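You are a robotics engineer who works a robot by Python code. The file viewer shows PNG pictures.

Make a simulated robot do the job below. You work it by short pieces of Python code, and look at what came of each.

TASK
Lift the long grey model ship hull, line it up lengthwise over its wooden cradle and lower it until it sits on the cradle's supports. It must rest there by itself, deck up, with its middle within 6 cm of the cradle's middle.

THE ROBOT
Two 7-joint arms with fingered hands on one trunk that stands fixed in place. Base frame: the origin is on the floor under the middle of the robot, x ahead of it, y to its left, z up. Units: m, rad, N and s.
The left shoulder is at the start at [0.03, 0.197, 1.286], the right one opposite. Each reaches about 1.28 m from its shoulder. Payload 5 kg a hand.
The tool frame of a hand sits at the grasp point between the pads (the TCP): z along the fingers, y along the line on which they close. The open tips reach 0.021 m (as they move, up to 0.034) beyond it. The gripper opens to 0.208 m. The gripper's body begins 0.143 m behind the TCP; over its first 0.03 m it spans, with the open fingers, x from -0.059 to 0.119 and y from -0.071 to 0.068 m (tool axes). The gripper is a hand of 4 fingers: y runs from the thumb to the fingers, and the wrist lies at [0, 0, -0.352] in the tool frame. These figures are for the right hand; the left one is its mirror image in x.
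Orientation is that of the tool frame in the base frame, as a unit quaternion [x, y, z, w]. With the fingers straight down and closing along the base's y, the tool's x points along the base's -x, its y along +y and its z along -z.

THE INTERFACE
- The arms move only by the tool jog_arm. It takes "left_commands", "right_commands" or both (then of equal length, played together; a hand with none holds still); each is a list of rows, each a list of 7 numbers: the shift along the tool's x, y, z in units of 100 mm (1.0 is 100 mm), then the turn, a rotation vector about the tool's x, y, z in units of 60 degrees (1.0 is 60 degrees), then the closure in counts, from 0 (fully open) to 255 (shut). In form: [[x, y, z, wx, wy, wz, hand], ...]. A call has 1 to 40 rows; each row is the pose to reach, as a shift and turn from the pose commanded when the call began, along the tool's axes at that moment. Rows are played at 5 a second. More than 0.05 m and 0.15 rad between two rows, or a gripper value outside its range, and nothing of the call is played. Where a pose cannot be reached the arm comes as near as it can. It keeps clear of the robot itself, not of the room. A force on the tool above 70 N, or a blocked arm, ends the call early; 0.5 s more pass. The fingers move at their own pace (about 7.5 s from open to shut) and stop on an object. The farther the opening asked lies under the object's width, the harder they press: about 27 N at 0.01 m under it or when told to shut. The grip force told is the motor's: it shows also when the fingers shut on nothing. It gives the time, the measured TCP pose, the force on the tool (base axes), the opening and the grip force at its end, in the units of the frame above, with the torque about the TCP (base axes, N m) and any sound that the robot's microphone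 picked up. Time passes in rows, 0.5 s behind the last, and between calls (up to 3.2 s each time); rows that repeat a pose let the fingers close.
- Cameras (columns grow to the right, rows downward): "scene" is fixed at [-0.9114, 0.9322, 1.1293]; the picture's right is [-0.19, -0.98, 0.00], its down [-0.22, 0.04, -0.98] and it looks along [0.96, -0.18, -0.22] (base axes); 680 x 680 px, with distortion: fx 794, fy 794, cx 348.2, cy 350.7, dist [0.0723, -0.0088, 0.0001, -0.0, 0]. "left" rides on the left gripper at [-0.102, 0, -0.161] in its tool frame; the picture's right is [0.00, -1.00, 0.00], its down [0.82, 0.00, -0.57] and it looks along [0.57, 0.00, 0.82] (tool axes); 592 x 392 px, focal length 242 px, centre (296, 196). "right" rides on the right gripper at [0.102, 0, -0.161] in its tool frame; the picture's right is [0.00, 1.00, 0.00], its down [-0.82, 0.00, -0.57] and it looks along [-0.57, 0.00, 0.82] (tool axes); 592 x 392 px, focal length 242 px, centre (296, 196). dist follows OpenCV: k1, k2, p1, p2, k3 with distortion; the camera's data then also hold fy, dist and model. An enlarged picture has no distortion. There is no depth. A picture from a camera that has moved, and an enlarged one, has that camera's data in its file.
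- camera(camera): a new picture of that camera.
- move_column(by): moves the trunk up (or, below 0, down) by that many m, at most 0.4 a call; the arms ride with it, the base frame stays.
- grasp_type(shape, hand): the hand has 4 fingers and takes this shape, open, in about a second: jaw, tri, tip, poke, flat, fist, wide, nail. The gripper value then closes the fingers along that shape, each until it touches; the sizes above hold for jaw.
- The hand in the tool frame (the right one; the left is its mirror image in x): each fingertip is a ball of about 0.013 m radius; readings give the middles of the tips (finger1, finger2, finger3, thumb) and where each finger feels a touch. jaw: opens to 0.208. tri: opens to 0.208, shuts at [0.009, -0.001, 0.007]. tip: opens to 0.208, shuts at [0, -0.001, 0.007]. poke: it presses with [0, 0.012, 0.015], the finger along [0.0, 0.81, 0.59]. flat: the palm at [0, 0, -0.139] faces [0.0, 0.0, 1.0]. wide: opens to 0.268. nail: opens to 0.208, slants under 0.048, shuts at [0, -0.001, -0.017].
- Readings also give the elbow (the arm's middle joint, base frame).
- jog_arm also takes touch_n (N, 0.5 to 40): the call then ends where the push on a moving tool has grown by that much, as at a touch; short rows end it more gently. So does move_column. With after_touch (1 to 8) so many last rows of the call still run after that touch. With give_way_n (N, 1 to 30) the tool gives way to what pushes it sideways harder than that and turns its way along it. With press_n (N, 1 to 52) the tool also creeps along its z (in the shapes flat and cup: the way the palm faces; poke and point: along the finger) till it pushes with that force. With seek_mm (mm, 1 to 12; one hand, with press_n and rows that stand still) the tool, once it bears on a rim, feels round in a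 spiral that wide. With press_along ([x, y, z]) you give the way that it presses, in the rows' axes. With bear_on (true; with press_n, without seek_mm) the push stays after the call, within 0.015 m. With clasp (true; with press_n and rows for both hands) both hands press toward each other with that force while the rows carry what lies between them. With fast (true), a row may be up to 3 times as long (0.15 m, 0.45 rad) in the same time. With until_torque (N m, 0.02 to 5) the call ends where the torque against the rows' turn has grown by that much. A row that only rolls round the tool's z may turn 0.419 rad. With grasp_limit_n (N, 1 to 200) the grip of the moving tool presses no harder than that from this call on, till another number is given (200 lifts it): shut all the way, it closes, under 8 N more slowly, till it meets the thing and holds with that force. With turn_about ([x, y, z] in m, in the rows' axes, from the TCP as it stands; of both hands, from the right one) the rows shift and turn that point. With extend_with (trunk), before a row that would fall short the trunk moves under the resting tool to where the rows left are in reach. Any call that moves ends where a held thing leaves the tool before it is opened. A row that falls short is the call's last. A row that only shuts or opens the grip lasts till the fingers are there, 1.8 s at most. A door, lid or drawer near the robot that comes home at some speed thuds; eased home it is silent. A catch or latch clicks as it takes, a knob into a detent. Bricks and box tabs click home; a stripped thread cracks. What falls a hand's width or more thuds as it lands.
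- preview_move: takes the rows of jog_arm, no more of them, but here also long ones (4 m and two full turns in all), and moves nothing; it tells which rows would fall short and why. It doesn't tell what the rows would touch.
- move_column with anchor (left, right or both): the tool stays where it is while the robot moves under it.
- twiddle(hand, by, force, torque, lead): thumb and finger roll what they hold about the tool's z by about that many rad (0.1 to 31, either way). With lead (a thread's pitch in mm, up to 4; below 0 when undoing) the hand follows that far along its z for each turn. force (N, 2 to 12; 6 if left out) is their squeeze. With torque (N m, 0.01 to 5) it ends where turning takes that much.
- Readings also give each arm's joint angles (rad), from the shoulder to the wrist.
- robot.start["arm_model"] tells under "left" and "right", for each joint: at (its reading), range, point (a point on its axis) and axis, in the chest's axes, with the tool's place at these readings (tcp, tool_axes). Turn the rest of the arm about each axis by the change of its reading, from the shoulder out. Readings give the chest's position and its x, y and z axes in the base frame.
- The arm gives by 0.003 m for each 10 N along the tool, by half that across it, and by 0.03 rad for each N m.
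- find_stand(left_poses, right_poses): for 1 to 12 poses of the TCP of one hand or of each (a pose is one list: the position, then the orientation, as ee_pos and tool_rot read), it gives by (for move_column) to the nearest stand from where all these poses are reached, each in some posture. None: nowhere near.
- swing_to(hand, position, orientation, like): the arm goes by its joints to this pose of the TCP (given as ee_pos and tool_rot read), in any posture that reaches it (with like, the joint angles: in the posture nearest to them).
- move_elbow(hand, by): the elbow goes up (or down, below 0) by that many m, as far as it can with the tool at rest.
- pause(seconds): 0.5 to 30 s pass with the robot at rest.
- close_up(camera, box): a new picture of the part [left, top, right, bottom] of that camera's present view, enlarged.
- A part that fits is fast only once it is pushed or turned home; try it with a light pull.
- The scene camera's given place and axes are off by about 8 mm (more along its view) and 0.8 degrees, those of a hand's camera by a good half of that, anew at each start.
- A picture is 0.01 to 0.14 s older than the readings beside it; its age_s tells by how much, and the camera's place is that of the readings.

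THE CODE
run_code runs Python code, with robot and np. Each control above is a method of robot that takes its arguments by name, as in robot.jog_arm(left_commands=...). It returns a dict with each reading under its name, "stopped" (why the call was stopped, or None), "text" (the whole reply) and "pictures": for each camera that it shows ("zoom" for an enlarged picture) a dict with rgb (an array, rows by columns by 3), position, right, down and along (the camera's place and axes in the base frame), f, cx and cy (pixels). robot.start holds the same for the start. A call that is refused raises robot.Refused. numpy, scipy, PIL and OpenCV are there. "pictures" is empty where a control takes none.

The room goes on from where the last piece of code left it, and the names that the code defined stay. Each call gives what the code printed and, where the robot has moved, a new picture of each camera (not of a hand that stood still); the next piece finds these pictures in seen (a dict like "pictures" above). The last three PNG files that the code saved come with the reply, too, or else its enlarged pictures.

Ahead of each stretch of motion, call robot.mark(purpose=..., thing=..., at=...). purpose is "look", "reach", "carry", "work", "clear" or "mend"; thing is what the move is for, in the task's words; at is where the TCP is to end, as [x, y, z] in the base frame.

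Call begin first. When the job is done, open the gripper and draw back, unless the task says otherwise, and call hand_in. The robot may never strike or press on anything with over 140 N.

Request:
begin()

```text
The code runs in /workdir/runs/start0.
time_s: 0.0
left_ee_pos: [0.0432, 0.7616, 1.0584]
left_tool_rot: [0.001, 1.0, -0.001, -0.001]
left_wrist_force: [-0.7, 0.0, 0.3]
left_moment: [-0.02, -0.02, 0.03]
left_finger_gap: 0.2078
left_grip_force: 0.0
left_shape: jaw
left_fingertips: [[-0.0366, 0.1172, 0.0075], [-0.0004, 0.1174, 0.0075], [0.0369, 0.1166, 0.0077], [0.0001, -0.1205, 0.0058]]
left_joint angles: [1.321, 0.061, -0.239, 1.984, 0.017, 0.747, 0.002]
left_elbow: [0.0368, 0.426, 1.7096]
right_ee_pos: [0.7386, 0.0119, 1.0308]
right_tool_rot: [0.0, 1.0, -0.002, -0.002]
right_wrist_force: [-0.5, -0.1, -0.2]
right_moment: [-0.01, 0.01, 0.03]
right_finger_gap: 0.2081
right_grip_force: 0.2
right_shape: jaw
right_fingertips: [[0.0367, 0.1167, 0.0091], [-0.0001, 0.1164, 0.0085], [-0.0365, 0.1162, 0.009], [0.0006, -0.1192, 0.0053]]
right_joint angles: [-0.368, 0.84, -0.087, 1.471, -0.326, 0.965, -1.059]
right_elbow: [0.3896, -0.1692, 1.6036]
trunk travel left (down, up): [-0.138, 0.352]
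chest position: [0.0043, 0.0031, 1.284]
chest axes: [[1.0, 0.0, -0.0025], [0.0, 1.0, -0.0025], [0.0025, 0.0025, 1.0]]
at 0 s; pictures: scene, right, left
```

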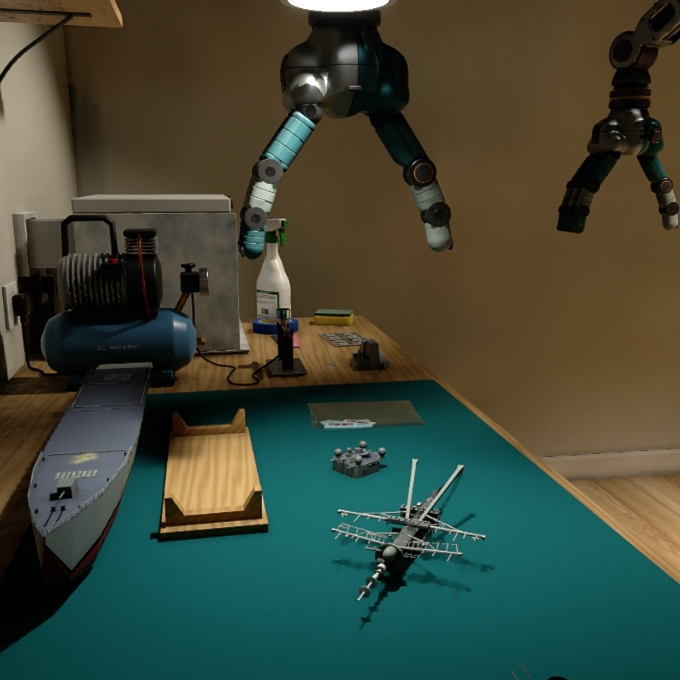

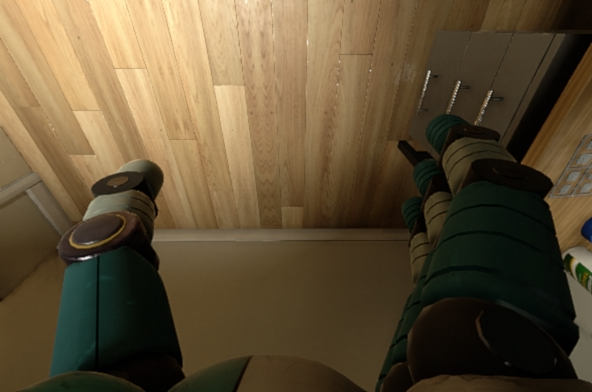

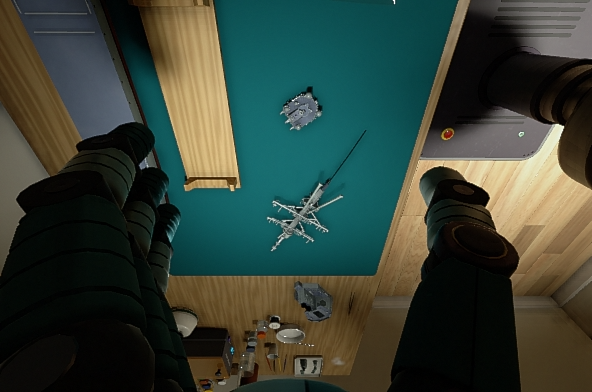

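```python
from PIL import Image
import json
S=robot.start
print(S.keys())
for k,p in S['pictures'].items():
    print(k,{a:b for a,b in p.items() if a!='rgb'})
    Image.fromarray(p['rgb']).save(f'start_{k}.png')
print(S['arm_model'])
r=robot.close_up(camera='scene',box=[0,330,300,630])
print(r['text'])
z1=r['pictures']['zoom']
print({a:b for a,b in z1.items() if a!='rgb'}, z1['rgb'].shape)
Image.fromarray(z1['rgb']).save('z1.png')
r=robot.close_up(camera='left',box=[0,0,296,220])
z2=r['pictures']['zoom']
Image.fromarray(z2['rgb']).save('z2.png')
print({a:b for a,b in z2.items() if a!='rgb'}, z2['rgb'].shape)
```

```text
dict_keys(['stopped', 'text', 'time_s', 'left_ee_pos', 'left_tool_rot', 'left_wrist_force', 'left_moment', 'left_finger_gap', 'left_grip_force', 'left_shape', 'left_fingertips', 'left_joint angles', 'left_elbow', 'right_ee_pos', 'right_tool_rot', 'right_wrist_force', 'right_moment', 'right_finger_gap', 'right_grip_force', 'right_shape', 'right_fingertips', 'right_joint angles', 'right_elbow', 'trunk travel left (down, up)', 'chest position', 'chest axes', 'pictures', 'arm_model'])
scene {'position': array([-0.9114,  0.9322,  1.1293]), 'right': array([-0.1862, -0.9825,  0.    ]), 'down': array([-0.2163,  0.041 , -0.9755]), 'along': array([ 0.9584, -0.1816, -0.2201]), 'f': 794.0, 'cx': 348.2, 'cy': 350.7, 'fy': 794.0, 'dist': array([ 0.0723, -0.0088,  0.0001, -0.    ,  0.    ]), 'model': 'radial', 'age_s': 0.107}
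right {'position': array([0.6359, 0.0135, 1.1914]), 'right': array([ 5.4e-03,  1.0e+00, -9.0e-04]), 'down': array([ 0.821 , -0.0039,  0.5708]), 'along': array([ 0.5708, -0.0038, -0.821 ]), 'f': 242.3, 'cx': 296.0, 'cy': 196.0, 'age_s': 0.101}
left {'position': array([0.1439, 0.7636, 1.2194]), 'right': array([ 5.3e-03, -1.0e+00,  9.0e-04]), 'down': array([-0.819 , -0.0037,  0.5737]), 'along': array([-0.5737, -0.0038, -0.819 ]), 'f': 242.3, 'cx': 296.0, 'cy': 196.0, 'age_s': 0.116}
{'left': {'at': [1.32087, 0.06091, -0.23981, 1.98426, 0.01693, 0.74683, 0.00244], 'range': [[-2.25147, 2.25147], [-1.46608, 2.05949], [-2.56563, 2.56563], [0.03491, 2.56563], [-2.86234, 2.86234], [-2.00713, 2.00713], [-3.00197, 3.00197]], 'point': [[0.0272, 0.1331, -0.1651], [0.0267, 0.1937, 0.0023], [0.0286, 0.2505, 0.1341], [0.0333, 0.4224, 0.4246], [0.0346, 0.5503, 0.3507], [0.036, 0.7552, 0.1311], [0.0363, 0.7555, 0.0611]], 'axis': [[-0.0024, 0.3406, 0.9402], [-0.9687, 0.2325, -0.0867], [-0.0127, -0.3954, -0.9184], [-0.9999, 0.0148, 0.0075], [-0.0046, -0.6821, 0.7312], [-1.0, 0.0024, -0.004], [-0.004, -0.0039, 1.0]], 'slides': [False, False, False, False, False, False, False], 'tcp': [0.0374, 0.7565, -0.2211], 'tool_axes': [[-1.0, -0.0001, -0.004], [-0.0001, 1.0, 0.0039], [0.004, 0.0039, -1.0]]}, 'right': {'at': [-0.36861, 0.83933, -0.08762, 1.47166, -0.3269, 0.96482, -1.05941], 'range': [[-2.25147, 2.25147], [-1.46608, 2.05949], [-2.56563, 2.56563], [0.03491, 2.56563], [-2.86234, 2.86234], [-2.00713, 2.00713], [-3.00197, 3.00197]], 'point': [[0.0272, -0.1386, -0.1658], [0.0267, -0.2, 0.0013], [0.1261, -0.197, 0.1048], [0.3861, -0.1725, 0.3188], [0.5147, -0.1162, 0.2726], [0.7306, 0.0052, 0.103], [0.7309, 0.0055, 0.033]], 'axis': [[0.0024, 0.3452, -0.9385], [-0.3611, 0.8755, 0.3211], [0.6924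, 0.021, 0.7213], [-0.3051, 0.9144, 0.2662], [0.7192, 0.4044, -0.565], [-0.4894, 0.8721, 0.0013], [0.0041, 0.0039, -1.0]], 'slides': [False, False, False, False, False, False, False], 'tcp': [0.7321, 0.0066, -0.2492], 'tool_axes': [[-1.0, 0.0, -0.0041], [0.0, 1.0, 0.0039], [0.0041, 0.0039, -1.0]]}}
2.29 times; it has an f, cx and cy of its own
{'position': array([-0.9114,  0.9322,  1.1293]), 'right': array([-0.1862, -0.9825,  0.    ]), 'down': array([-0.2163,  0.041 , -0.9755]), 'along': array([ 0.9584, -0.1816, -0.2201]), 'f': 1814.6, 'cx': 787.2, 'cy': 47.3, 'age_s': 0.107} (680, 680, 3)
{'position': array([0.1439, 0.7636, 1.2194]), 'right': array([ 5.3e-03, -1.0e+00,  9.0e-04]), 'down': array([-0.819 , -0.0037,  0.5737]), 'along': array([-0.5737, -0.0038, -0.819 ]), 'f': 431.8, 'cx': 527.4, 'cy': 349.2, 'age_s': 0.116} (392, 592, 3)
at 0 s; pictures: start_left.png, z1.png, z2.png
```

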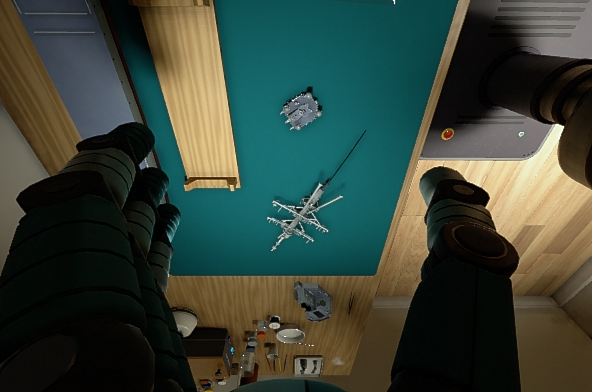

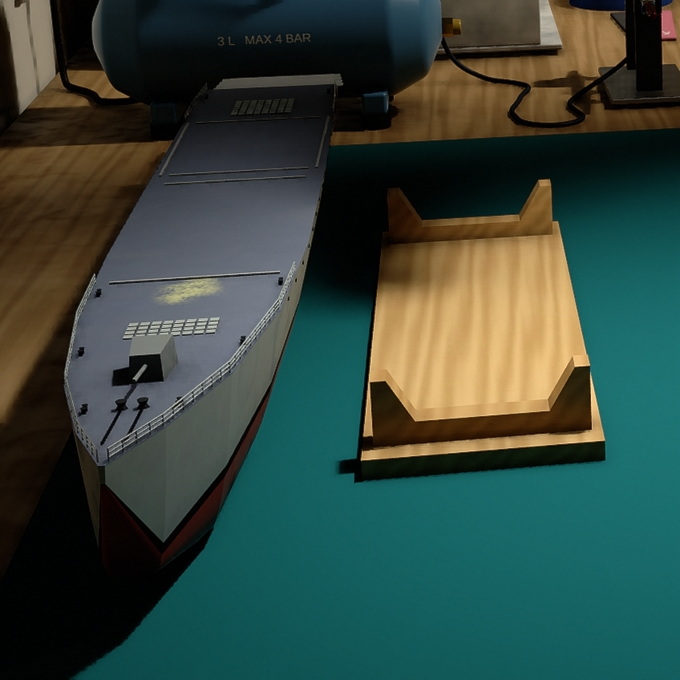

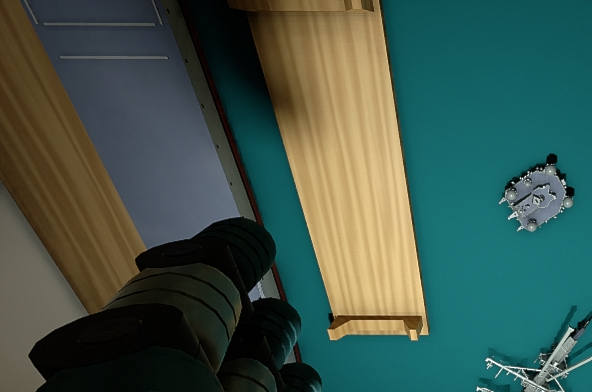

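```python
def zoom(cam,box,name):
    r=robot.close_up(camera=cam,box=box)
    z=r['pictures']['zoom']
    Image.fromarray(z['rgb']).save(name+'.png')
    print(name,z['f'],z['cx'],z['cy'],z['rgb'].shape)
    return z
zs_c=zoom('scene',[140,400,290,550],'zs_c')
zl_n=zoom('left',[160,140,270,213],'zl_n')
zl_f=zoom('left',[110,0,230,80],'zl_f')
```

```text
zs_c 3617.2 943.6 -223.7 (680, 680, 3)
zl_n 1301.4 731.0 300.7 (392, 592, 3)
zl_f 1187.5 913.4 960.4 (392, 592, 3)
at 0 s; pictures: zs_c.png, zl_n.png, zl_f.png
```

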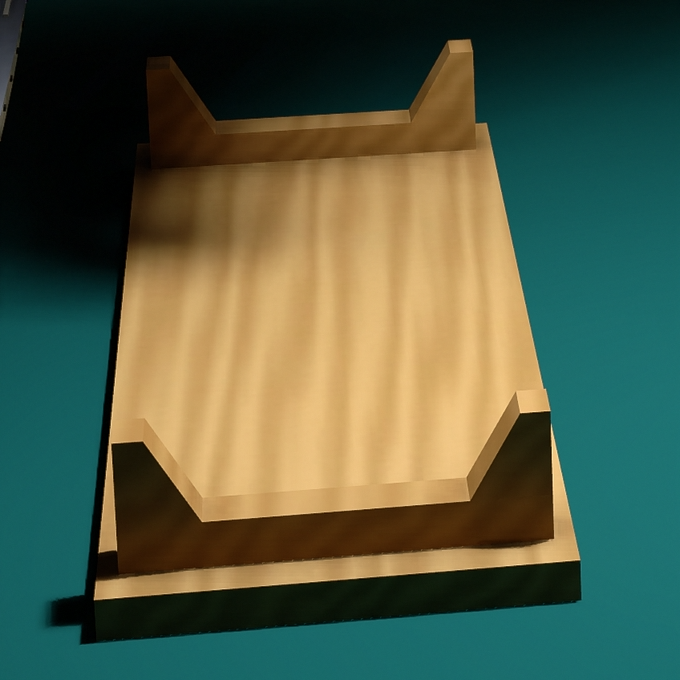

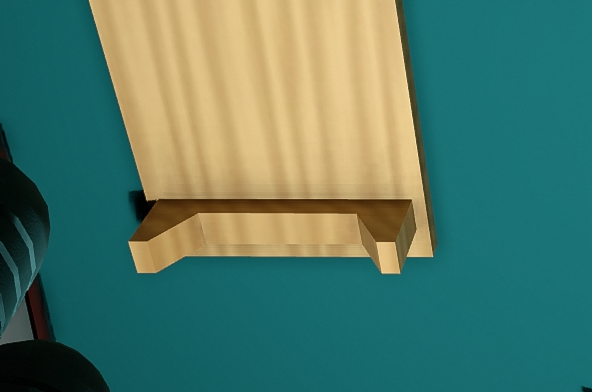

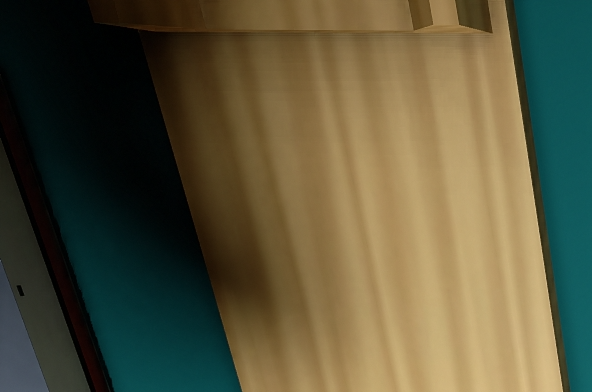

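```python
import cv2
np.set_printoptions(precision=4,suppress=True)
def ray(p,u,v):
    if 'dist' in p and p.get('dist') is not None:
        K=np.array([[p['f'],0,p['cx']],[0,p.get('fy',p['f']),p['cy']],[0,0,1]])
        x,y=cv2.undistortPoints(np.array([[[u,v]]],float),K,np.array(p['dist']))[0,0]
    else:
        x=(u-p['cx'])/p['f'];y=(v-p['cy'])/p['f']
    d=np.array(p['along'])+x*np.array(p['right'])+y*np.array(p['down'])
    return np.array(p['position']),d/np.linalg.norm(d)
def tri(*obs):
    A=np.zeros((3,3));b=np.zeros(3);rs=[ray(*o) for o in obs]
    for o,d in rs:
        M=np.eye(3)-np.outer(d,d);A+=M;b+=M@o
    X=np.linalg.solve(A,b)
    return X,[round(float(np.linalg.norm(np.cross(X-o,d))),4) for o,d in rs]
def onz(p,u,v,z):
    o,d=ray(p,u,v);return o+d*(z-o[2])/d[2]
def proj(p,X):
    d=np.array(X)-p['position'];w=d@p['along']
    return np.array([p['cx']+p['f']*(d@p['right'])/w,p['cy']+p['f']*(d@p['down'])/w])
pts={
'near horn R outer front':((zs_c,550,411),(zl_n,400,273)),
'near horn R inner front':((zs_c,521,413),(zl_n,382,273)),
'near horn L outer front':((zs_c,112,443),(zl_n,137,273)),
'near horn L inner front':((zs_c,143,441),(zl_n,155,273)),
'near horn R outer back':((zs_c,546,389),(zl_n,395,242)),
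'near saddle R back':((zs_c,466,478),(zl_n,357,213)),
'near saddle L back':((zs_c,203,497),(zl_n,198,212)),
'base near R top':((zs_c,580,560),(zl_n,433,257)),
'far horn R outer front':((zs_c,473,52),(zl_f,431,25)),
'far horn R inner front':((zs_c,450,53),(zl_f,414,29)),
'far sup R bottom front':((zs_c,476,149),(zl_f,492,33)),
'far horn L outer front':((zs_c,146,70),(zl_f,95,23)),
}
for k,o in pts.items(): print(k,*tri(*o))
zs_h=zoom('scene',[50,350,170,470],'zs_h')
zs_b=zoom('scene',[10,440,160,590],'zs_b')
zl_h=zoom('left',[0,0,150,100],'zl_h')
```

```text
near horn R outer front [-0.1328  0.882   0.8069] [0.0058, 0.0058]
near horn R inner front [-0.1327  0.8887  0.807 ] [0.0059, 0.0059]
near horn L outer front [-0.1315  0.9802  0.8079] [0.0066, 0.0066]
near horn L inner front [-0.1316  0.9734  0.8078] [0.0066, 0.0066]
near horn R outer back [-0.119   0.8819  0.8067] [0.0059, 0.0059]
near saddle R back [-0.1187  0.9009  0.7862] [0.0058, 0.0058]
near saddle L back [-0.1176  0.9612  0.7869] [0.0064, 0.0064]
base near R top [-0.1461  0.877   0.7757] [0.0057, 0.0057]
far horn R outer front [0.1649 0.8853 0.8048] [0.0101, 0.0101]
far horn R inner front [0.1642 0.8913 0.8048] [0.009, 0.009]
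far sup R bottom front [0.1655 0.8819 0.7718] [0.0065, 0.0065]
far horn L outer front [0.1655 0.9802 0.8045] [0.0069, 0.0069]
zs_h 4520.2 1685.2 4.1 (680, 680, 3)
zs_b 3629.2 1528.4 -402.6 (680, 680, 3)
zl_h 950.0 1160.3 768.3 (392, 592, 3)
at 0 s; pictures: zs_h.png, zs_b.png, zl_h.png
```

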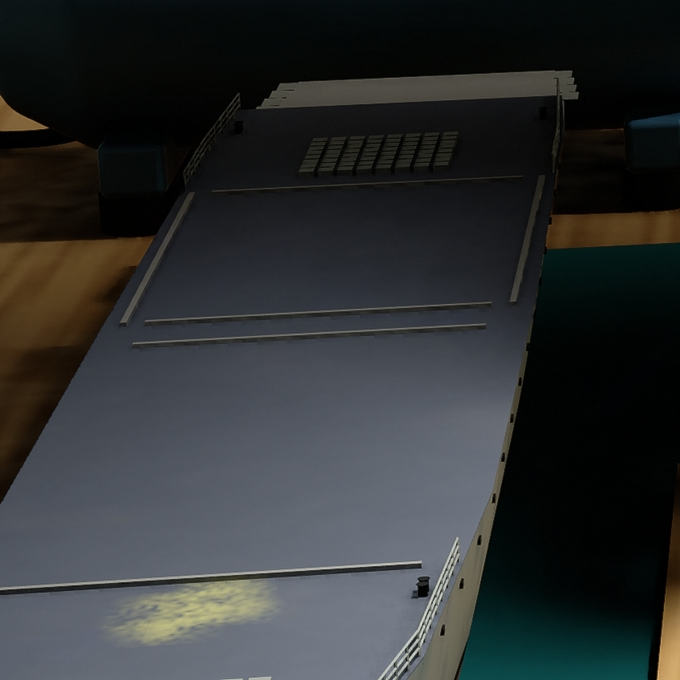

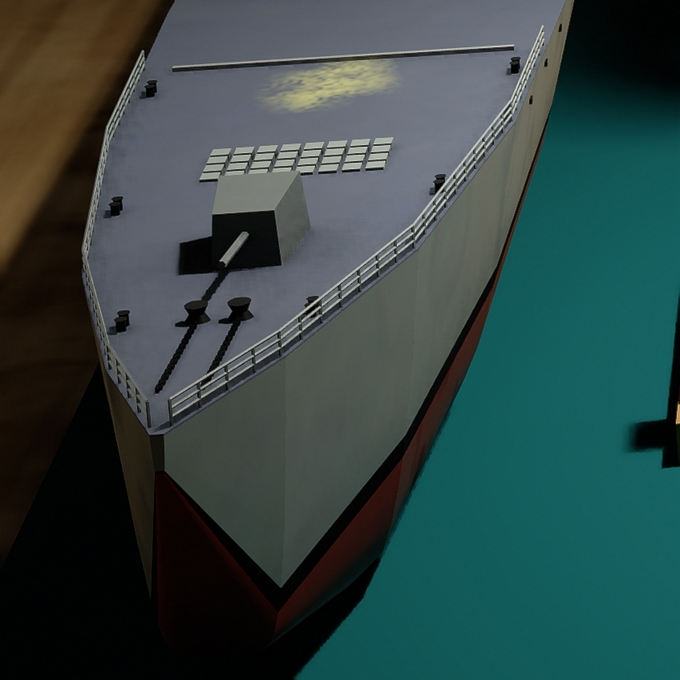

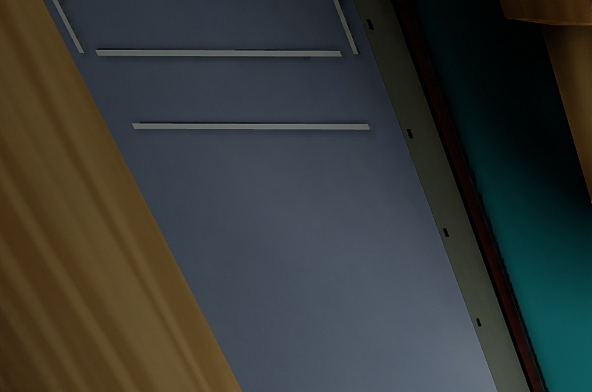

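```python
pts2={
'barA L':((zs_h,133,344),(zl_h,133,126)),
'barA R':((zs_h,486,325),(zl_h,368,127)),
'barB L':((zs_h,146,321),(zl_h,97,52)),
'barB R':((zs_h,492,303),(zl_h,340,54)),
'side L':((zs_h,123,323),(zl_h,81,52)),
'side R':((zs_h,513,301),(zl_h,355,53)),
}
for k,o in pts2.items(): print(k,*tri(*o))
for zd in [0.825,0.83,0.835]:
    print('zd',zd)
    print(' left cam edges',[onz(zl_h,*q,zd) for q in [(42,0),(241,391),(352,0),(497,391)]])
    print(' scene stern',[onz(zs_h,*q,zd) for q in [(241,110),(557,96),(279,84),(572,70)]])
    print(' scene edges',[onz(zs_h,*q,zd) for q in [(186,191),(2,502),(553,185),(490,505)]])
    print(' bow',[onz(zs_b,*q,zd) for q in [(157,433),(173,68),(514,46),(85,275),(418,250)]])
print('table', [ (z,onz(zs_c,581,601,z),onz(zs_c,96,641,z)) for z in (0.76,0.765)])
```

```text
barA L [0.1351 1.1028 0.8291] [0.0073, 0.0073]
barA R [0.1351 1.0245 0.8285] [0.0073, 0.0073]
barB L [0.155  1.1026 0.8287] [0.0073, 0.0073]
barB R [0.1548 1.0245 0.8281] [0.0073, 0.0073]
side L [0.155  1.1078 0.8286] [0.0074, 0.0074]
side R [0.1551 1.0196 0.8282] [0.0072, 0.0072]
zd 0.825
 left cam edges [array([0.1692, 1.1249, 0.825 ]), array([0.0485, 1.127 , 0.825 ]), array([0.1698, 1.0248, 0.825 ]), array([0.049 , 1.0256, 0.825 ])]
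 scene stern [array([0.3572, 1.0991, 0.825 ]), array([0.3575, 1.0139, 0.825 ]), array([0.3867, 1.0922, 0.825 ]), array([0.3887, 1.0114, 0.825 ])]
 scene edges [array([0.2701, 1.1027, 0.825 ]), array([0.0212, 1.1076, 0.825 ]), array([0.2586, 1.0099, 0.825 ]), array([0.0006, 1.0089, 0.825 ])]
 bow [array([-0.2415,  1.0684,  0.825 ]), array([-0.0335,  1.0996,  0.825 ]), array([-0.0327,  1.0198,  0.825 ]), array([-0.1609,  1.0962,  0.825 ]), array([-0.1601,  1.0294,  0.825 ])]
zd 0.83
 left cam edges [array([0.1689, 1.1203, 0.83  ]), array([0.0497, 1.1224, 0.83  ]), array([0.1694, 1.0214, 0.83  ]), array([0.0502, 1.0223, 0.83  ])]
 scene stern [array([0.3363, 1.0964, 0.83  ]), array([0.3366, 1.0126, 0.83  ]), array([0.3654, 1.0895, 0.83  ]), array([0.3673, 1.0101, 0.83  ])]
 scene edges [array([0.2507, 1.0999, 0.83  ]), array([0.0059, 1.1047, 0.83  ]), array([0.2394, 1.0086, 0.83  ]), array([-0.0143,  1.0076,  0.83  ])]
 bow [array([-0.2525,  1.0662,  0.83  ]), array([-0.0479,  1.0968,  0.83  ]), array([-0.0472,  1.0184,  0.83  ]), array([-0.1732,  1.0935,  0.83  ]), array([-0.1725,  1.0278,  0.83  ])]
zd 0.835
 left cam edges [array([0.1686, 1.1158, 0.835 ]), array([0.0509, 1.1178, 0.835 ]), array([0.1691, 1.0181, 0.835 ]), array([0.0514, 1.019 , 0.835 ])]
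 scene stern [array([0.3155, 1.0936, 0.835 ]), array([0.3158, 1.0113, 0.835 ]), array([0.3441, 1.0869, 0.835 ]), array([0.3459, 1.0088, 0.835 ])]
 scene edges [array([0.2313, 1.0971, 0.835 ]), array([-0.0094,  1.1018,  0.835 ]), array([0.2202, 1.0073, 0.835 ]), array([-0.0293,  1.0064,  0.835 ])]
 bow [array([-0.2635,  1.064 ,  0.835 ]), array([-0.0624,  1.0941,  0.835 ]), array([-0.0616,  1.0169,  0.835 ]), array([-0.1855,  1.0908,  0.835 ]), array([-0.1848,  1.0262,  0.835 ])]
table [(0.76, array([-0.1371,  0.8706,  0.76  ]), array([-0.1372,  0.9798,  0.76  ])), (0.765, array([-0.1476,  0.8715,  0.765 ]), array([-0.1477,  0.9792,  0.765 ]))]
at 0 s; pictures: none, as the robot has not moved
```

```python
zs_l=zoom('scene',[260,0,420,160],'zs_l')
zs_s=zoom('scene',[0,0,220,220],'zs_s')
zl_e=zoom('left',[130,260,330,392],'zl_e')
```

```text
zs_l 3391.9 374.7 1483.8 (680, 680, 3)
zs_s 2490.7 1076.2 1083.9 (680, 680, 3)
zl_e 717.3 491.4 -188.2 (392, 592, 3)
at 0 s; pictures: zs_l.png, zs_s.png, zl_e.png
```

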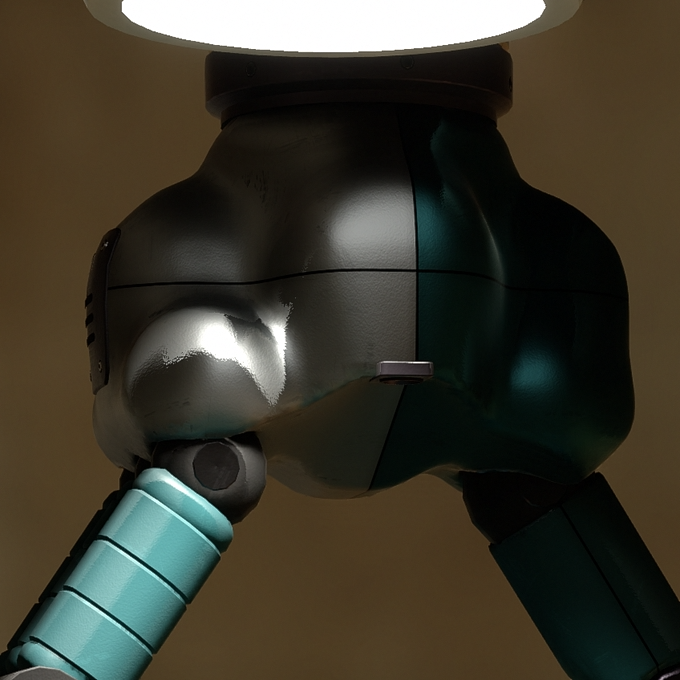

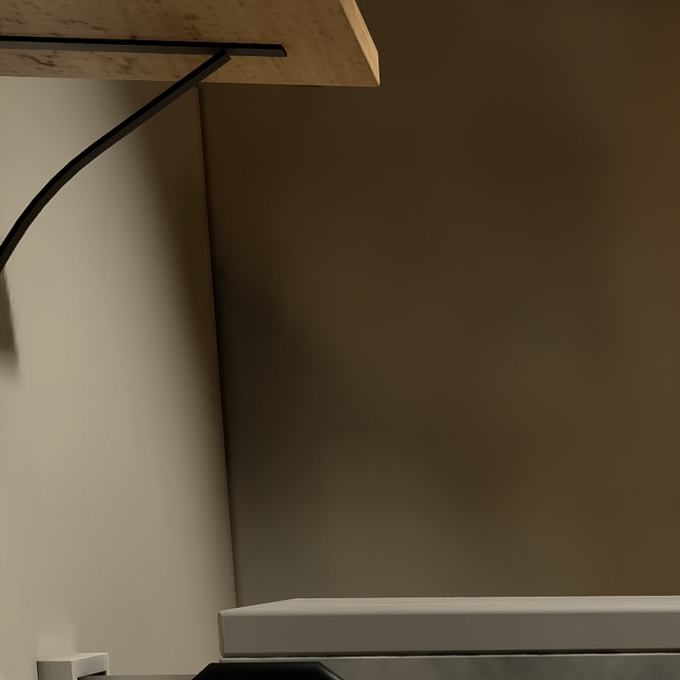

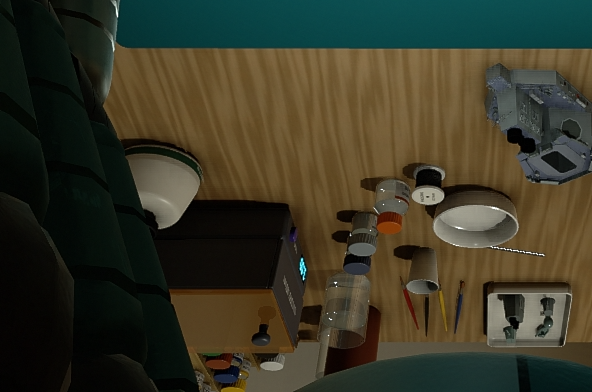

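```python
zs_f1=zoom('scene',[200,170,314,284],'zs_f1')
zs_f2=zoom('scene',[380,170,494,284],'zs_f2')
zs_f3=zoom('scene',[545,130,680,265],'zs_f3')
```

```text
zs_f1 4748.2 883.7 1077.0 (680, 680, 3)
zs_f2 4748.2 -189.7 1077.2 (680, 680, 3)
zs_f3 4030.9 -986.4 1109.6 (680, 680, 3)
at 0 s; pictures: zs_f1.png, zs_f2.png, zs_f3.png
```

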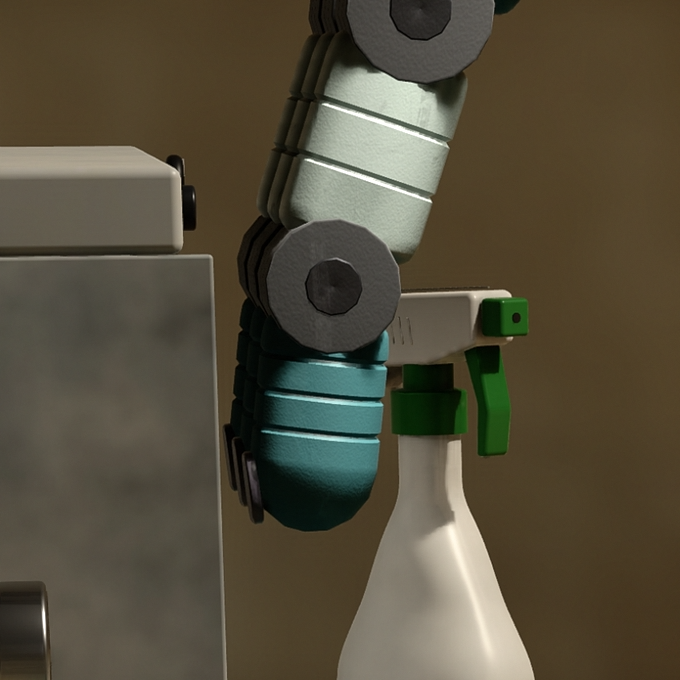

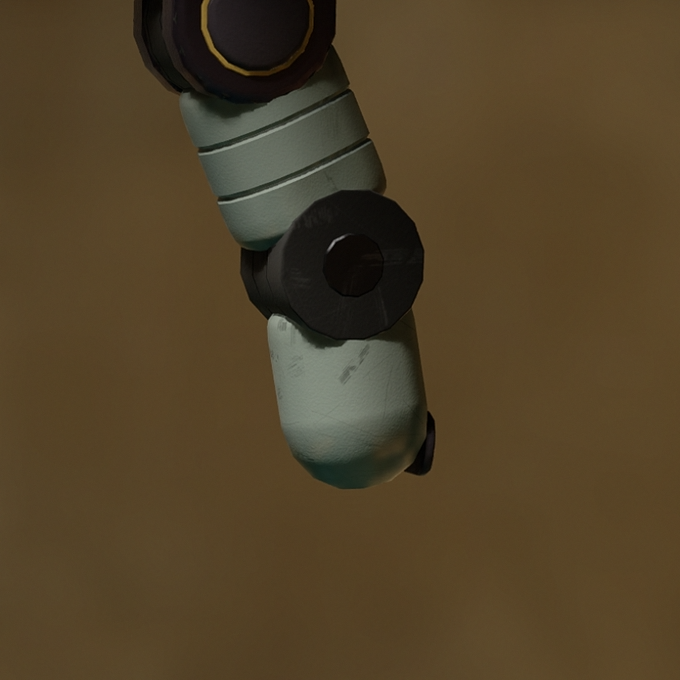

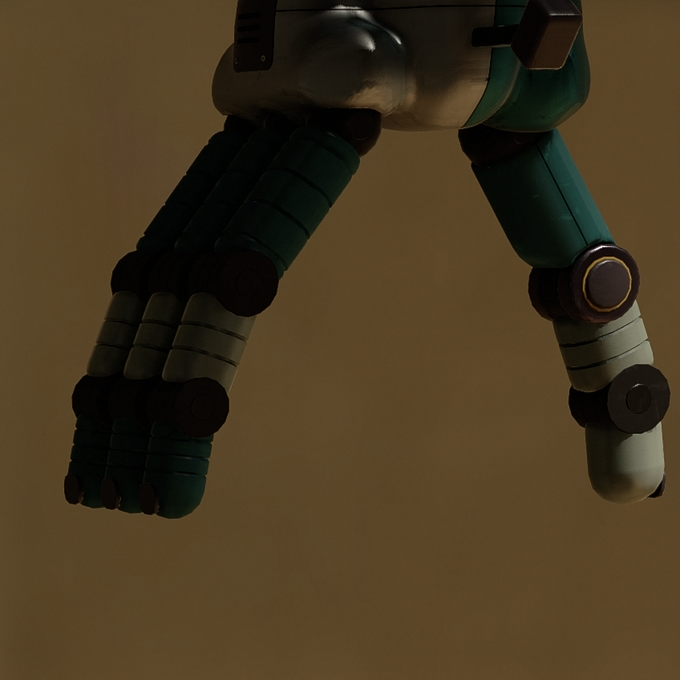

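```python
from scipy.spatial.transform import Rotation as R
from scipy.optimize import least_squares
def tipw(s,h,i): return np.array(s[h+'_ee_pos'])+R.from_quat(s[h+'_tool_rot']).apply(s[h+'_fingertips'][i])
known=[(zs_f1,318,470,tipw(S,'left',2)),(zs_f2,353,420,tipw(S,'left',3)),(zs_f3,176,487,tipw(S,'right',0)),(zs_f3,625,467,tipw(S,'right',3))]
for z,u,v,X in known: print(X,proj(z,X),(u,v))
def corr(p,c):
    B=np.array([p['right'],p['down'],p['along']]).T
    B2=B@R.from_rotvec(c[3:6]).as_matrix()
    q=dict(p);q['position']=np.array(p['position'])+B@c[:3];q['right'],q['down'],q['along']=B2.T
    return q
allp={**pts,**pts2}
for k in ['far horn R outer front','far horn R inner front']: allp.pop(k)
def isscene(p): return p['position'][0]<-0.8
def fit(allp,known,verbose=True):
    keys=list(allp)
    x0=np.concatenate([np.zeros(12)]+[tri(*allp[k])[0] for k in keys])
    def res(x):
        cs,cl=x[:6],x[6:12];r=[]
        r+=list(cs/np.array([.005,.005,.008,.008,.008,.008]));r+=list(cl/np.array([.003,.003,.004,.005,.005,.005]))
        for i,k in enumerate(keys):
            X=x[12+3*i:15+3*i]
            for p,u,v in allp[k]:
                sc=isscene(p)
                r+=list((proj(corr(p,cs if sc else cl),X)-(u,v))/p['f']/(0.0005 if sc else 0.0015))
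        for p,u,v,X in known:
            r+=list((proj(corr(p,cs),X)-(u,v))/p['f']/0.0012)
        return np.array(r)
    s=least_squares(res,x0)
    if verbose:
        print('cost',s.cost,'scene',s.x[:6],'left',s.x[6:12])
        for i,k in enumerate(keys): print(k,s.x[12+3*i:15+3*i])
    return s.x[:6],s.x[6:12],{k:s.x[12+3*i:15+3*i] for i,k in enumerate(keys)}
cs,cl,P=fit(allp,known)
def C(p): return corr(p,cs if isscene(p) else cl)
L0=S['pictures']['left'];S0=S['pictures']['scene']
print('wall',onz(C(L0),0,107,.76),onz(C(L0),50,175,.76))
print('front edge',onz(C(L0),470,0,.76),onz(C(L0),378,290,.76))
def ony(p,u,v,y):
    o,d=ray(p,u,v);return o+d*(y-o[1])/d[1]
def onx(p,u,v,x):
    o,d=ray(p,u,v);return o+d*(x-o[0])/d[0]
yw=onz(C(L0),0,107,.76)[1]
b=ony(C(zs_s),-10,290,yw);print('bracket at wall',b)
t=onx(C(zs_s),283,45,b[0]);print('bracket tip',t)
print('shelf corner',onz(C(zs_s),380,86,t[2]),onz(C(zs_s),340,0,t[2]))
for x in (-0.3,-0.2,-0.15,-0.1): print('lamp',onx(C(zs_l),83,0,x),onx(C(zs_l),583,0,x),onx(C(zs_l),333,58,x))
```

```text
[0.0065 0.8783 1.0505] [266.2975 428.136 ] (318, 470)
[0.0428 0.6411 1.0528] [332.9329 383.7013] (353, 420)
[0.7019 0.1286 1.0214] [162.8013 459.7534] (176, 487)
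[ 0.738  -0.1073  1.026 ] [619.8894 438.0579] (625, 467)
cost 4.575714972360394 scene [-0.0048 -0.0009 -0.0147  0.0051 -0.0024  0.0003] left [ 0.0019  0.0004  0.0001  0.0009  0.002  -0.0007]
near horn R outer front [-0.1317  0.8845  0.8085]
near horn R inner front [-0.1317  0.8913  0.8085]
near horn L outer front [-0.1321  0.984   0.8086]
near horn L inner front [-0.1321  0.9771  0.8085]
near horn R outer back [-0.1178  0.8844  0.8084]
near saddle R back [-0.1179  0.9037  0.7875]
near saddle L back [-0.1177  0.9647  0.7876]
base near R top [-0.145   0.8795  0.7768]
far sup R bottom front [0.1662 0.885  0.7756]
far horn L outer front [0.1659 0.9843 0.807 ]
barA L [0.1351 1.109  0.8301]
barA R [0.1354 1.0294 0.8303]
barB L [0.1551 1.1088 0.8298]
barB R [0.1552 1.0294 0.83  ]
side L [0.1551 1.1141 0.8297]
side R [0.1554 1.0244 0.8301]
wall [0.0187 1.3035 0.76  ] [-0.1249  1.2942  0.76  ]
front edge [0.1776 0.5033 0.76  ] [-0.5409  0.4952  0.76  ]
bracket at wall [0.7808 1.3035 1.2821]
bracket tip [0.7808 1.1194 1.43  ]
shelf corner [0.9186 1.0726 1.43  ] [0.6373 1.0716 1.43  ]
lamp [-0.3     0.8737  1.2574] [-0.3     0.7851  1.2606] [-0.3     0.83    1.2495]
lamp [-0.2     0.8632  1.2773] [-0.2     0.7604  1.2809] [-0.2     0.8125  1.2681]
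lamp [-0.15    0.8579  1.2872] [-0.15    0.748   1.2911] [-0.15    0.8037  1.2774]
lamp [-0.1     0.8527  1.2971] [-0.1     0.7357  1.3013] [-0.1     0.795   1.2867]
at 0 s; pictures: none, as the robot has not moved
```

```python
zt=onx(C(zs_c),581,601,P['base near R top'][0]);print('mat',zt)
zm=zt[2]
s1=onz(C(zs_c),50,627,zm);s2=onz(C(zs_c),50,599,zm);s3=onz(C(zl_n),128,191,zm)
print(s1,s2,s3)
h=P['near horn L outer front']+[0.007,0,0];s=(s1+s2)/2
d=h-s
for z in (1.25,1.3): print('light',s+d*(z-s[2])/d[2])
zs_m=zoom('scene',[310,430,520,640],'zs_m')
zl_m=zoom('left',[220,150,380,256],'zl_m')
zl_k=zoom('left',[230,290,340,363],'zl_k')
```

```text
mat [-0.145   0.8795  0.7666]
[-0.1361  0.9997  0.7666] [-0.121   1.0005  0.7666] [-0.1208  1.0004  0.7666]
light [-0.0892  0.8144  1.25  ]
light [-0.0851  0.7952  1.3   ]
zs_m 2579.4 124.0 -253.9 (680, 680, 3)
zl_m 896.2 281.2 170.1 (392, 592, 3)
zl_k 1301.4 355.1 -504.8 (392, 592, 3)
at 0 s; pictures: zs_m.png, zl_m.png, zl_k.png
```

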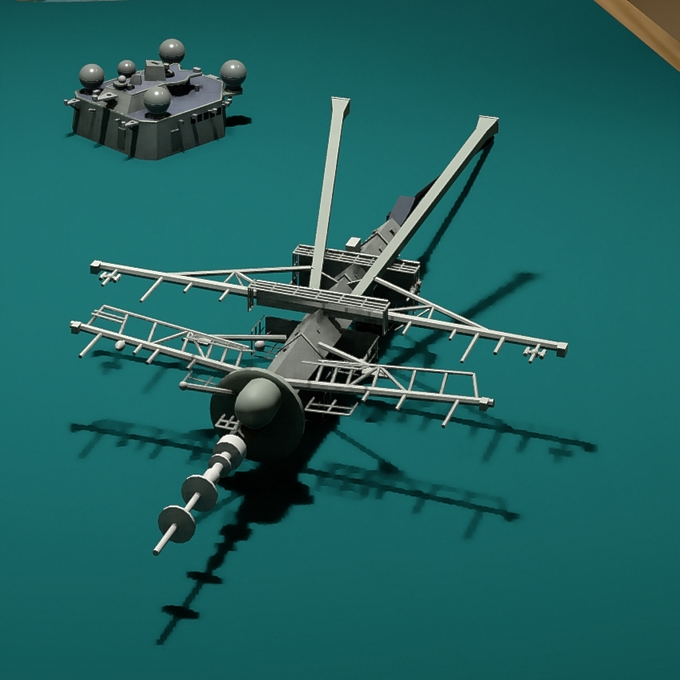

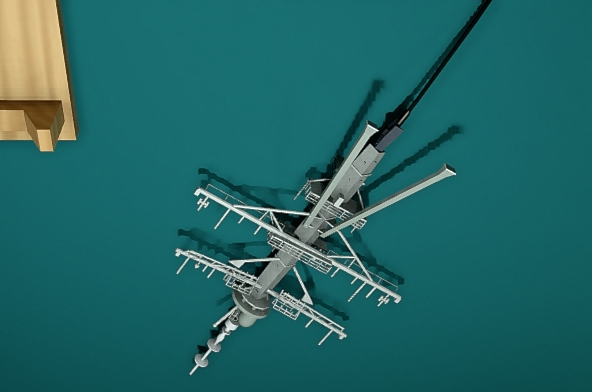

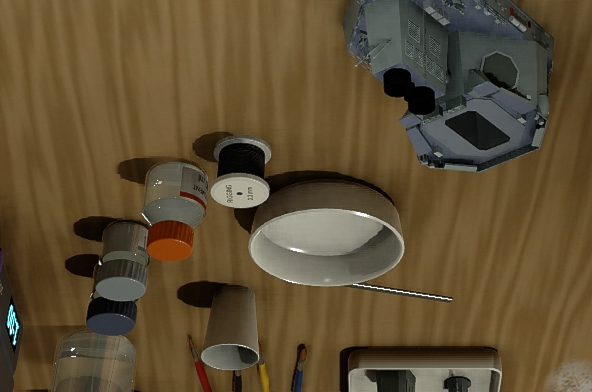

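```python
pairs=[((341,100),(372,126),(525,276),(378,81)),
((489,120),(450,169),(490,138),(459,129)),
((95,266),(198,192),None,(201,172)),
((563,349),(399,299),(594,448),(402,282)),
((75,327),(179,252),(74,428),(181,233)),
((489,403),(344,336),(516,517),(346,316)),
((156,553),(191,374),(160,642),None)]
lines=[]
for a,b,sa,sb in pairs:
    X,e=tri((C(zs_m),*a),(C(zl_m),*b))
    A=onz(C(zs_m),*sa,zm) if sa else None
    B=onz(C(zl_m),*sb,zm) if sb else None
    print(X,e,A,B)
    s=B if B is not None else A
    d=X-s;lines.append((s,d/np.linalg.norm(d)))
    print('   light at 1.28',s+d*(1.28-s[2])/d[2])
```

```text
[-0.1066  0.7109  0.8213] [0.0006, 0.0006] [-0.1414  0.6539  0.7666] [-0.1101  0.7031  0.7666]
   light at 1.28 [-0.077   0.7764  1.28  ]
[-0.1341  0.6666  0.821 ] [0.0007, 0.0007] [-0.0149  0.6241  0.7666] [-0.1425  0.6524  0.7666]
   light at 1.28 [-0.0631  0.7869  1.28  ]
[-0.1692  0.8077  0.795 ] [0.0002, 0.0002] None [-0.1748  0.808   0.7666]
   light at 1.28 [-0.0736  0.8029  1.28  ]
[-0.2538  0.6823  0.7951] [0.0, 0.0] [-0.2619  0.6746  0.7666] [-0.2649  0.6762  0.7666]
   light at 1.28 [-0.0651  0.7861  1.28  ]
[-0.2143  0.8216  0.7961] [0.0004, 0.0004] [-0.2211  0.8235  0.7666] [-0.2232  0.8231  0.7666]
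   light at 1.28 [-0.0685  0.7966  1.28  ]
[-0.2858  0.716   0.7967] [0.0002, 0.0002] [-0.2961  0.7105  0.7666] [-0.2967  0.7125  0.7666]
   light at 1.28 [-0.1101  0.773   1.28  ]
[-0.3325  0.8206  0.7877] [0.0001, 0.0001] [-0.3396  0.821   0.7666] None
   light at 1.28 [-0.168  0.81   1.28 ]
at 0 s; pictures: none, as the robot has not moved
```

```python
zd=0.8285
print(' left cam edges',[onz(C(zl_h),*q,zd) for q in [(42,0),(241,391),(352,0),(497,391)]])
print(' scene stern',[onz(C(zs_h),*q,zd) for q in [(241,110),(557,96),(279,84),(572,70)]])
print(' scene edges',[onz(C(zs_h),*q,zd) for q in [(186,191),(2,502),(553,185),(490,505)]])
print(' bow',[onz(C(zs_b),*q,zd) for q in [(157,433),(173,68),(514,46),(85,275),(418,250),(108,150),(513,125),(108,378),(287,355)]])
print('bow keel',[ony(C(zs_b),*q,1.069) for q in [(157,433),(160,472),(215,650)]])
print('cradle base',[onz(C(zs_c),*q,0.7765) for q in [(580,560),(94,600),(487,123),(137,144)]])
print('cradle edges L',[onz(C(zl_f),*q,0.7765) for q in [(139,33),(241,391),(505,0),(556,391)]],[onz(C(zl_n),*q,0.7765) for q in [(89,0),(146,199),(395,0),(433,257)]])
AM=S['arm_model']['left']
def fk(q,chest=None,axes=None):
    chest=np.array(S['chest position'] if chest is None else chest);Bc=np.array(S['chest axes'] if axes is None else axes).T
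    Rm=np.eye(3);t=np.zeros(3);ps=[]
    for i in range(7):
        p=np.array(AM['point'][i]);a=np.array(AM['axis'][i]);a=a/np.linalg.norm(a)
        ps.append(Rm@p+t)
        Ri=R.from_rotvec(a*(q[i]-AM['at'][i])).as_matrix()
        t=Rm@(p-Ri@p)+t;Rm=Rm@Ri
    tcp=Rm@np.array(AM['tcp'])+t
    return chest+Bc@tcp,Bc@Rm@np.array(AM['tool_axes']).T,np.array([chest+Bc@p for p in ps])
q0=np.array(AM['at'])
print(fk(q0))
zs_r=zoom('scene',[566,0,680,114],'zs_r')
```

```text
left cam edges [array([0.1684, 1.1191, 0.8285]), array([0.0488, 1.1208, 0.8285]), array([0.1691, 1.02  , 0.8285]), array([0.0494, 1.0205, 0.8285])]
 scene stern [array([0.3758, 1.1134, 0.8285]), array([0.3763, 1.0262, 0.8285]), array([0.4068, 1.1065, 0.8285]), array([0.409 , 1.0237, 0.8285])]
 scene edges [array([0.2848, 1.1167, 0.8285]), array([0.0262, 1.1202, 0.8285]), array([0.2731, 1.0216, 0.8285]), array([0.0052, 1.0197, 0.8285])]
 bow [array([-0.2443,  1.0791,  0.8285]), array([-0.0304,  1.1118,  0.8285]), array([-0.0293,  1.0307,  0.8285]), array([-0.1616,  1.1077,  0.8285]), array([-0.1606,  1.0399,  0.8285]), array([-0.0858,  1.1169,  0.8285]), array([-0.0866,  1.0262,  0.8285]), array([-0.2165,  1.0931,  0.8285]), array([-0.2117,  1.0599,  0.8285])]
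bow keel [array([-0.2937,  1.069 ,  0.8506]), array([-0.294 ,  1.069 ,  0.8433]), array([-0.2598,  1.069 ,  0.7904])]
cradle base [array([-0.1442,  0.8794,  0.7765]), array([-0.145 ,  0.989 ,  0.7765]), array([0.1891, 0.88  , 0.7765]), array([0.1881, 0.9894, 0.7765])]
cradle edges L [array([0.1654, 0.9886, 0.7765]), array([0.0692, 0.9892, 0.7765]), array([0.1737, 0.8796, 0.7765]), array([0.0699, 0.882 , 0.7765])] [array([-0.0364,  0.9888,  0.7765]), array([-0.1186,  0.989 ,  0.7765]), array([-0.0357,  0.8795,  0.7765]), array([-0.1452,  0.8796,  0.7765])]
(array([0.0411, 0.759 , 1.0609]), array([[-1.    , -0.0001,  0.0015],
       [-0.0001,  1.    ,  0.0014],
       [-0.0015,  0.0014, -1.    ]]), array([[0.0311, 0.1358, 1.1185],
       [0.031 , 0.1968, 1.2857],
       [0.0332, 0.2539, 1.4174],
       [0.0387, 0.4266, 1.7075],
       [0.0398, 0.5543, 1.6332],
       [0.0406, 0.7586, 1.4131],
       [0.0408, 0.7588, 1.3431]]))
zs_r 4817.7 -1298.0 2090.6 (680, 680, 3)
at 0 s; pictures: zs_r.png
```

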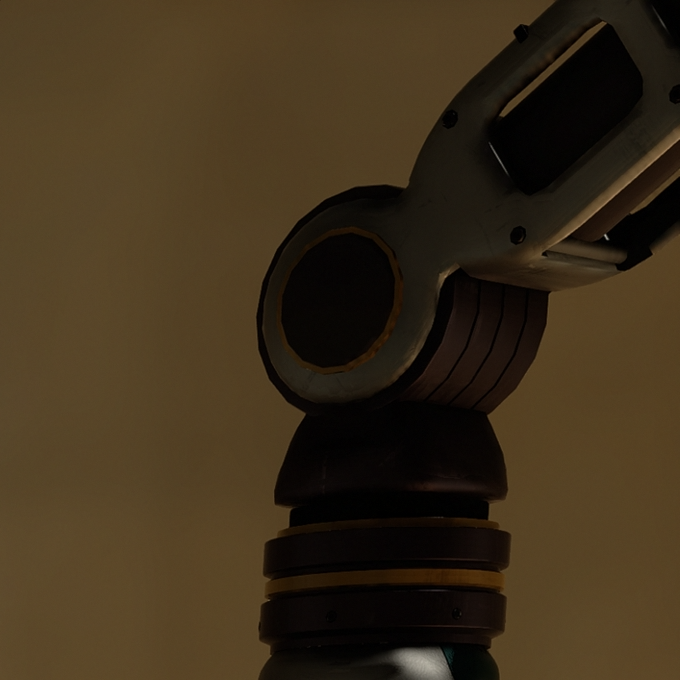

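```python
def zoomg(cam,box,name,g=0.55):
    r=robot.close_up(camera=cam,box=box)
    z=r['pictures']['zoom']
    Image.fromarray((255*(z['rgb']/255.)**g).astype(np.uint8)).save(name+'.png')
    print(name,z['f'],z['cx'],z['cy'],z['rgb'].shape)
    return z
zs_st=zoomg('scene',[75,340,175,440],'zs_st')
zs_bw=zoomg('scene',[0,480,170,650],'zs_bw')
zl_sd=zoomg('left',[70,30,190,110],'zl_sd')
```

```text
zs_st 5424.3 1854.3 72.6 (680, 680, 3)
zs_bw 3214.9 1390.6 -515.9 (680, 680, 3)
zl_sd 1187.5 1109.4 813.4 (392, 592, 3)
at 0 s; pictures: zs_st.png, zs_bw.png, zl_sd.png
```

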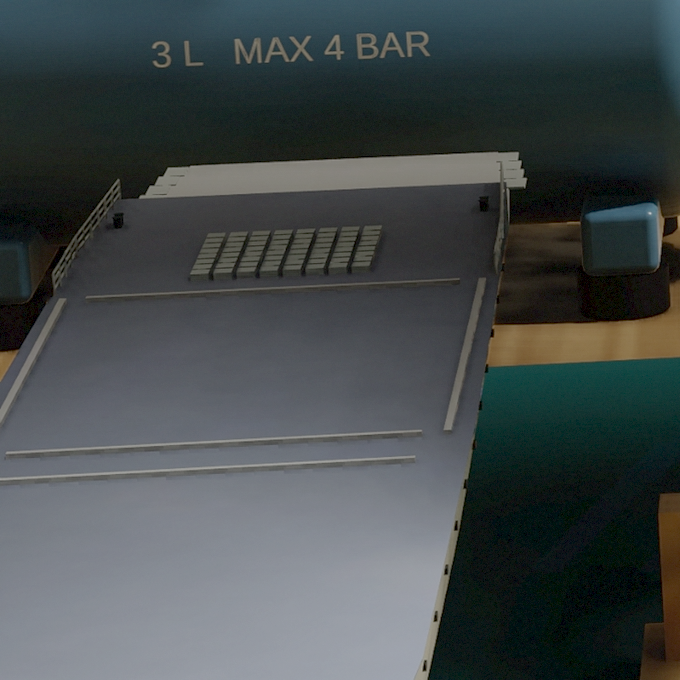

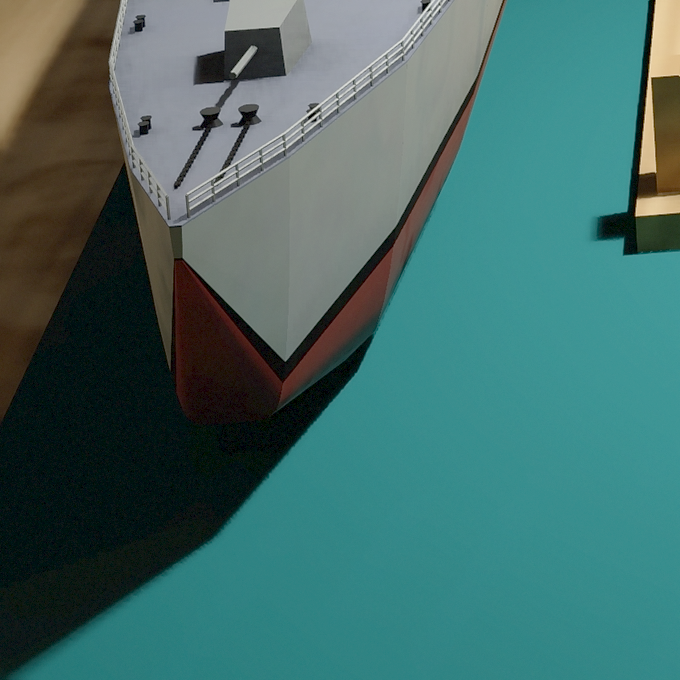

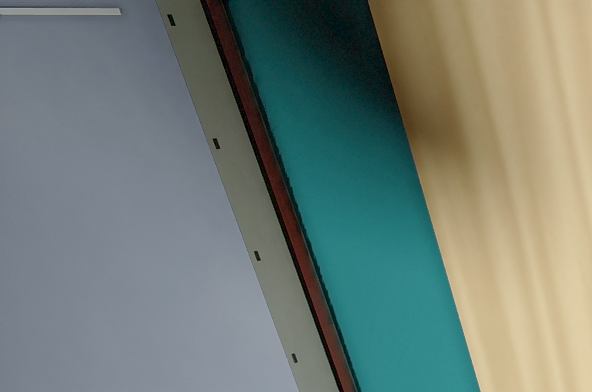

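```python
Z=C(zs_st)
for nm,a,b in [('main end',(120,199),(499,182)),('bar3',(86,297),(459,279)),('barB',(7,453),(421,431))]:
    A,B=onz(Z,*a,zd),onz(Z,*b,zd);print(nm,A,B,(A+B)/2)
for y in (1.0690,1.0697,1.0704):
    c=ony(Z,343.5,159,y);print('flight end',c,onx(Z,190,166,c[0]),onx(Z,497,152,c[0]),onx(Z,168,167,c[0]),onx(Z,518,151,c[0]))
    print('bow',ony(C(zs_bw),176,226,y),'forefoot',ony(C(zs_bw),228,418,y))
print('compressor foot',onz(Z,625,320,0.765))
print('forefoot on mat',onz(C(zs_bw),270,417,zm),onz(C(zs_bw),187,420,zm))
print('shadow corners',[onz(C(zs_bw),*q,zm) for q in [(213,540),(357,370),(5,678)]])
for u in (227,260,266,281): print('side',u,[ony(C(zl_sd),u,200,y)[2].round(4) for y in (1.0203,1.022,1.024,1.028,1.032)])
```

```text
main end [0.3765 1.1138 0.8285] [0.3773 1.0266 0.8285] [0.3769 1.0702 0.8285]
bar3 [0.2834 1.11   0.8285] [0.2842 1.0302 0.8285] [0.2838 1.0701 0.8285]
barB [0.1601 1.1097 0.8285] [0.1608 1.0301 0.8285] [0.1605 1.0699 0.8285]
flight end [0.449  1.069  0.8193] [0.449  1.1062 0.8192] [0.449  1.0315 0.8195] [0.449  1.1115 0.8192] [0.449  1.0263 0.8195]
bow [-0.2936  1.069   0.8502] forefoot [-0.259   1.069   0.7897]
flight end [0.4565 1.0697 0.8177] [0.4565 1.1071 0.8175] [0.4565 1.032  0.8178] [0.4565 1.1124 0.8175] [0.4565 1.0268 0.8178]
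bow [-0.2902  1.0697  0.8487] forefoot [-0.2554  1.0697  0.7878]
flight end [0.4639 1.0704 0.816 ] [0.4639 1.108  0.8158] [0.4639 1.0325 0.8161] [0.4639 1.1133 0.8158] [0.4639 1.0272 0.8161]
bow [-0.2868  1.0704  0.8472] forefoot [-0.2518  1.0704  0.786 ]
compressor foot [0.484  1.0037 0.765 ]
forefoot on mat [-0.2157  1.0683  0.7666] [-0.2136  1.0867  0.7666]
shadow corners [array([-0.2684,  1.0723,  0.7666]), array([-0.1963,  1.0515,  0.7666]), array([-0.3142,  1.1042,  0.7666])]
side 227 [np.float64(0.8289), np.float64(0.8263), np.float64(0.8233), np.float64(0.8172), np.float64(0.8112)]
side 260 [np.float64(0.8136), np.float64(0.811), np.float64(0.8078), np.float64(0.8016), np.float64(0.7953)]
side 266 [np.float64(0.8107), np.float64(0.8081), np.float64(0.8049), np.float64(0.7986), np.float64(0.7923)]
side 281 [np.float64(0.8033), np.float64(0.8006), np.float64(0.7974), np.float64(0.7909), np.float64(0.7845)]
at 0 s; pictures: none, as the robot has not moved
```

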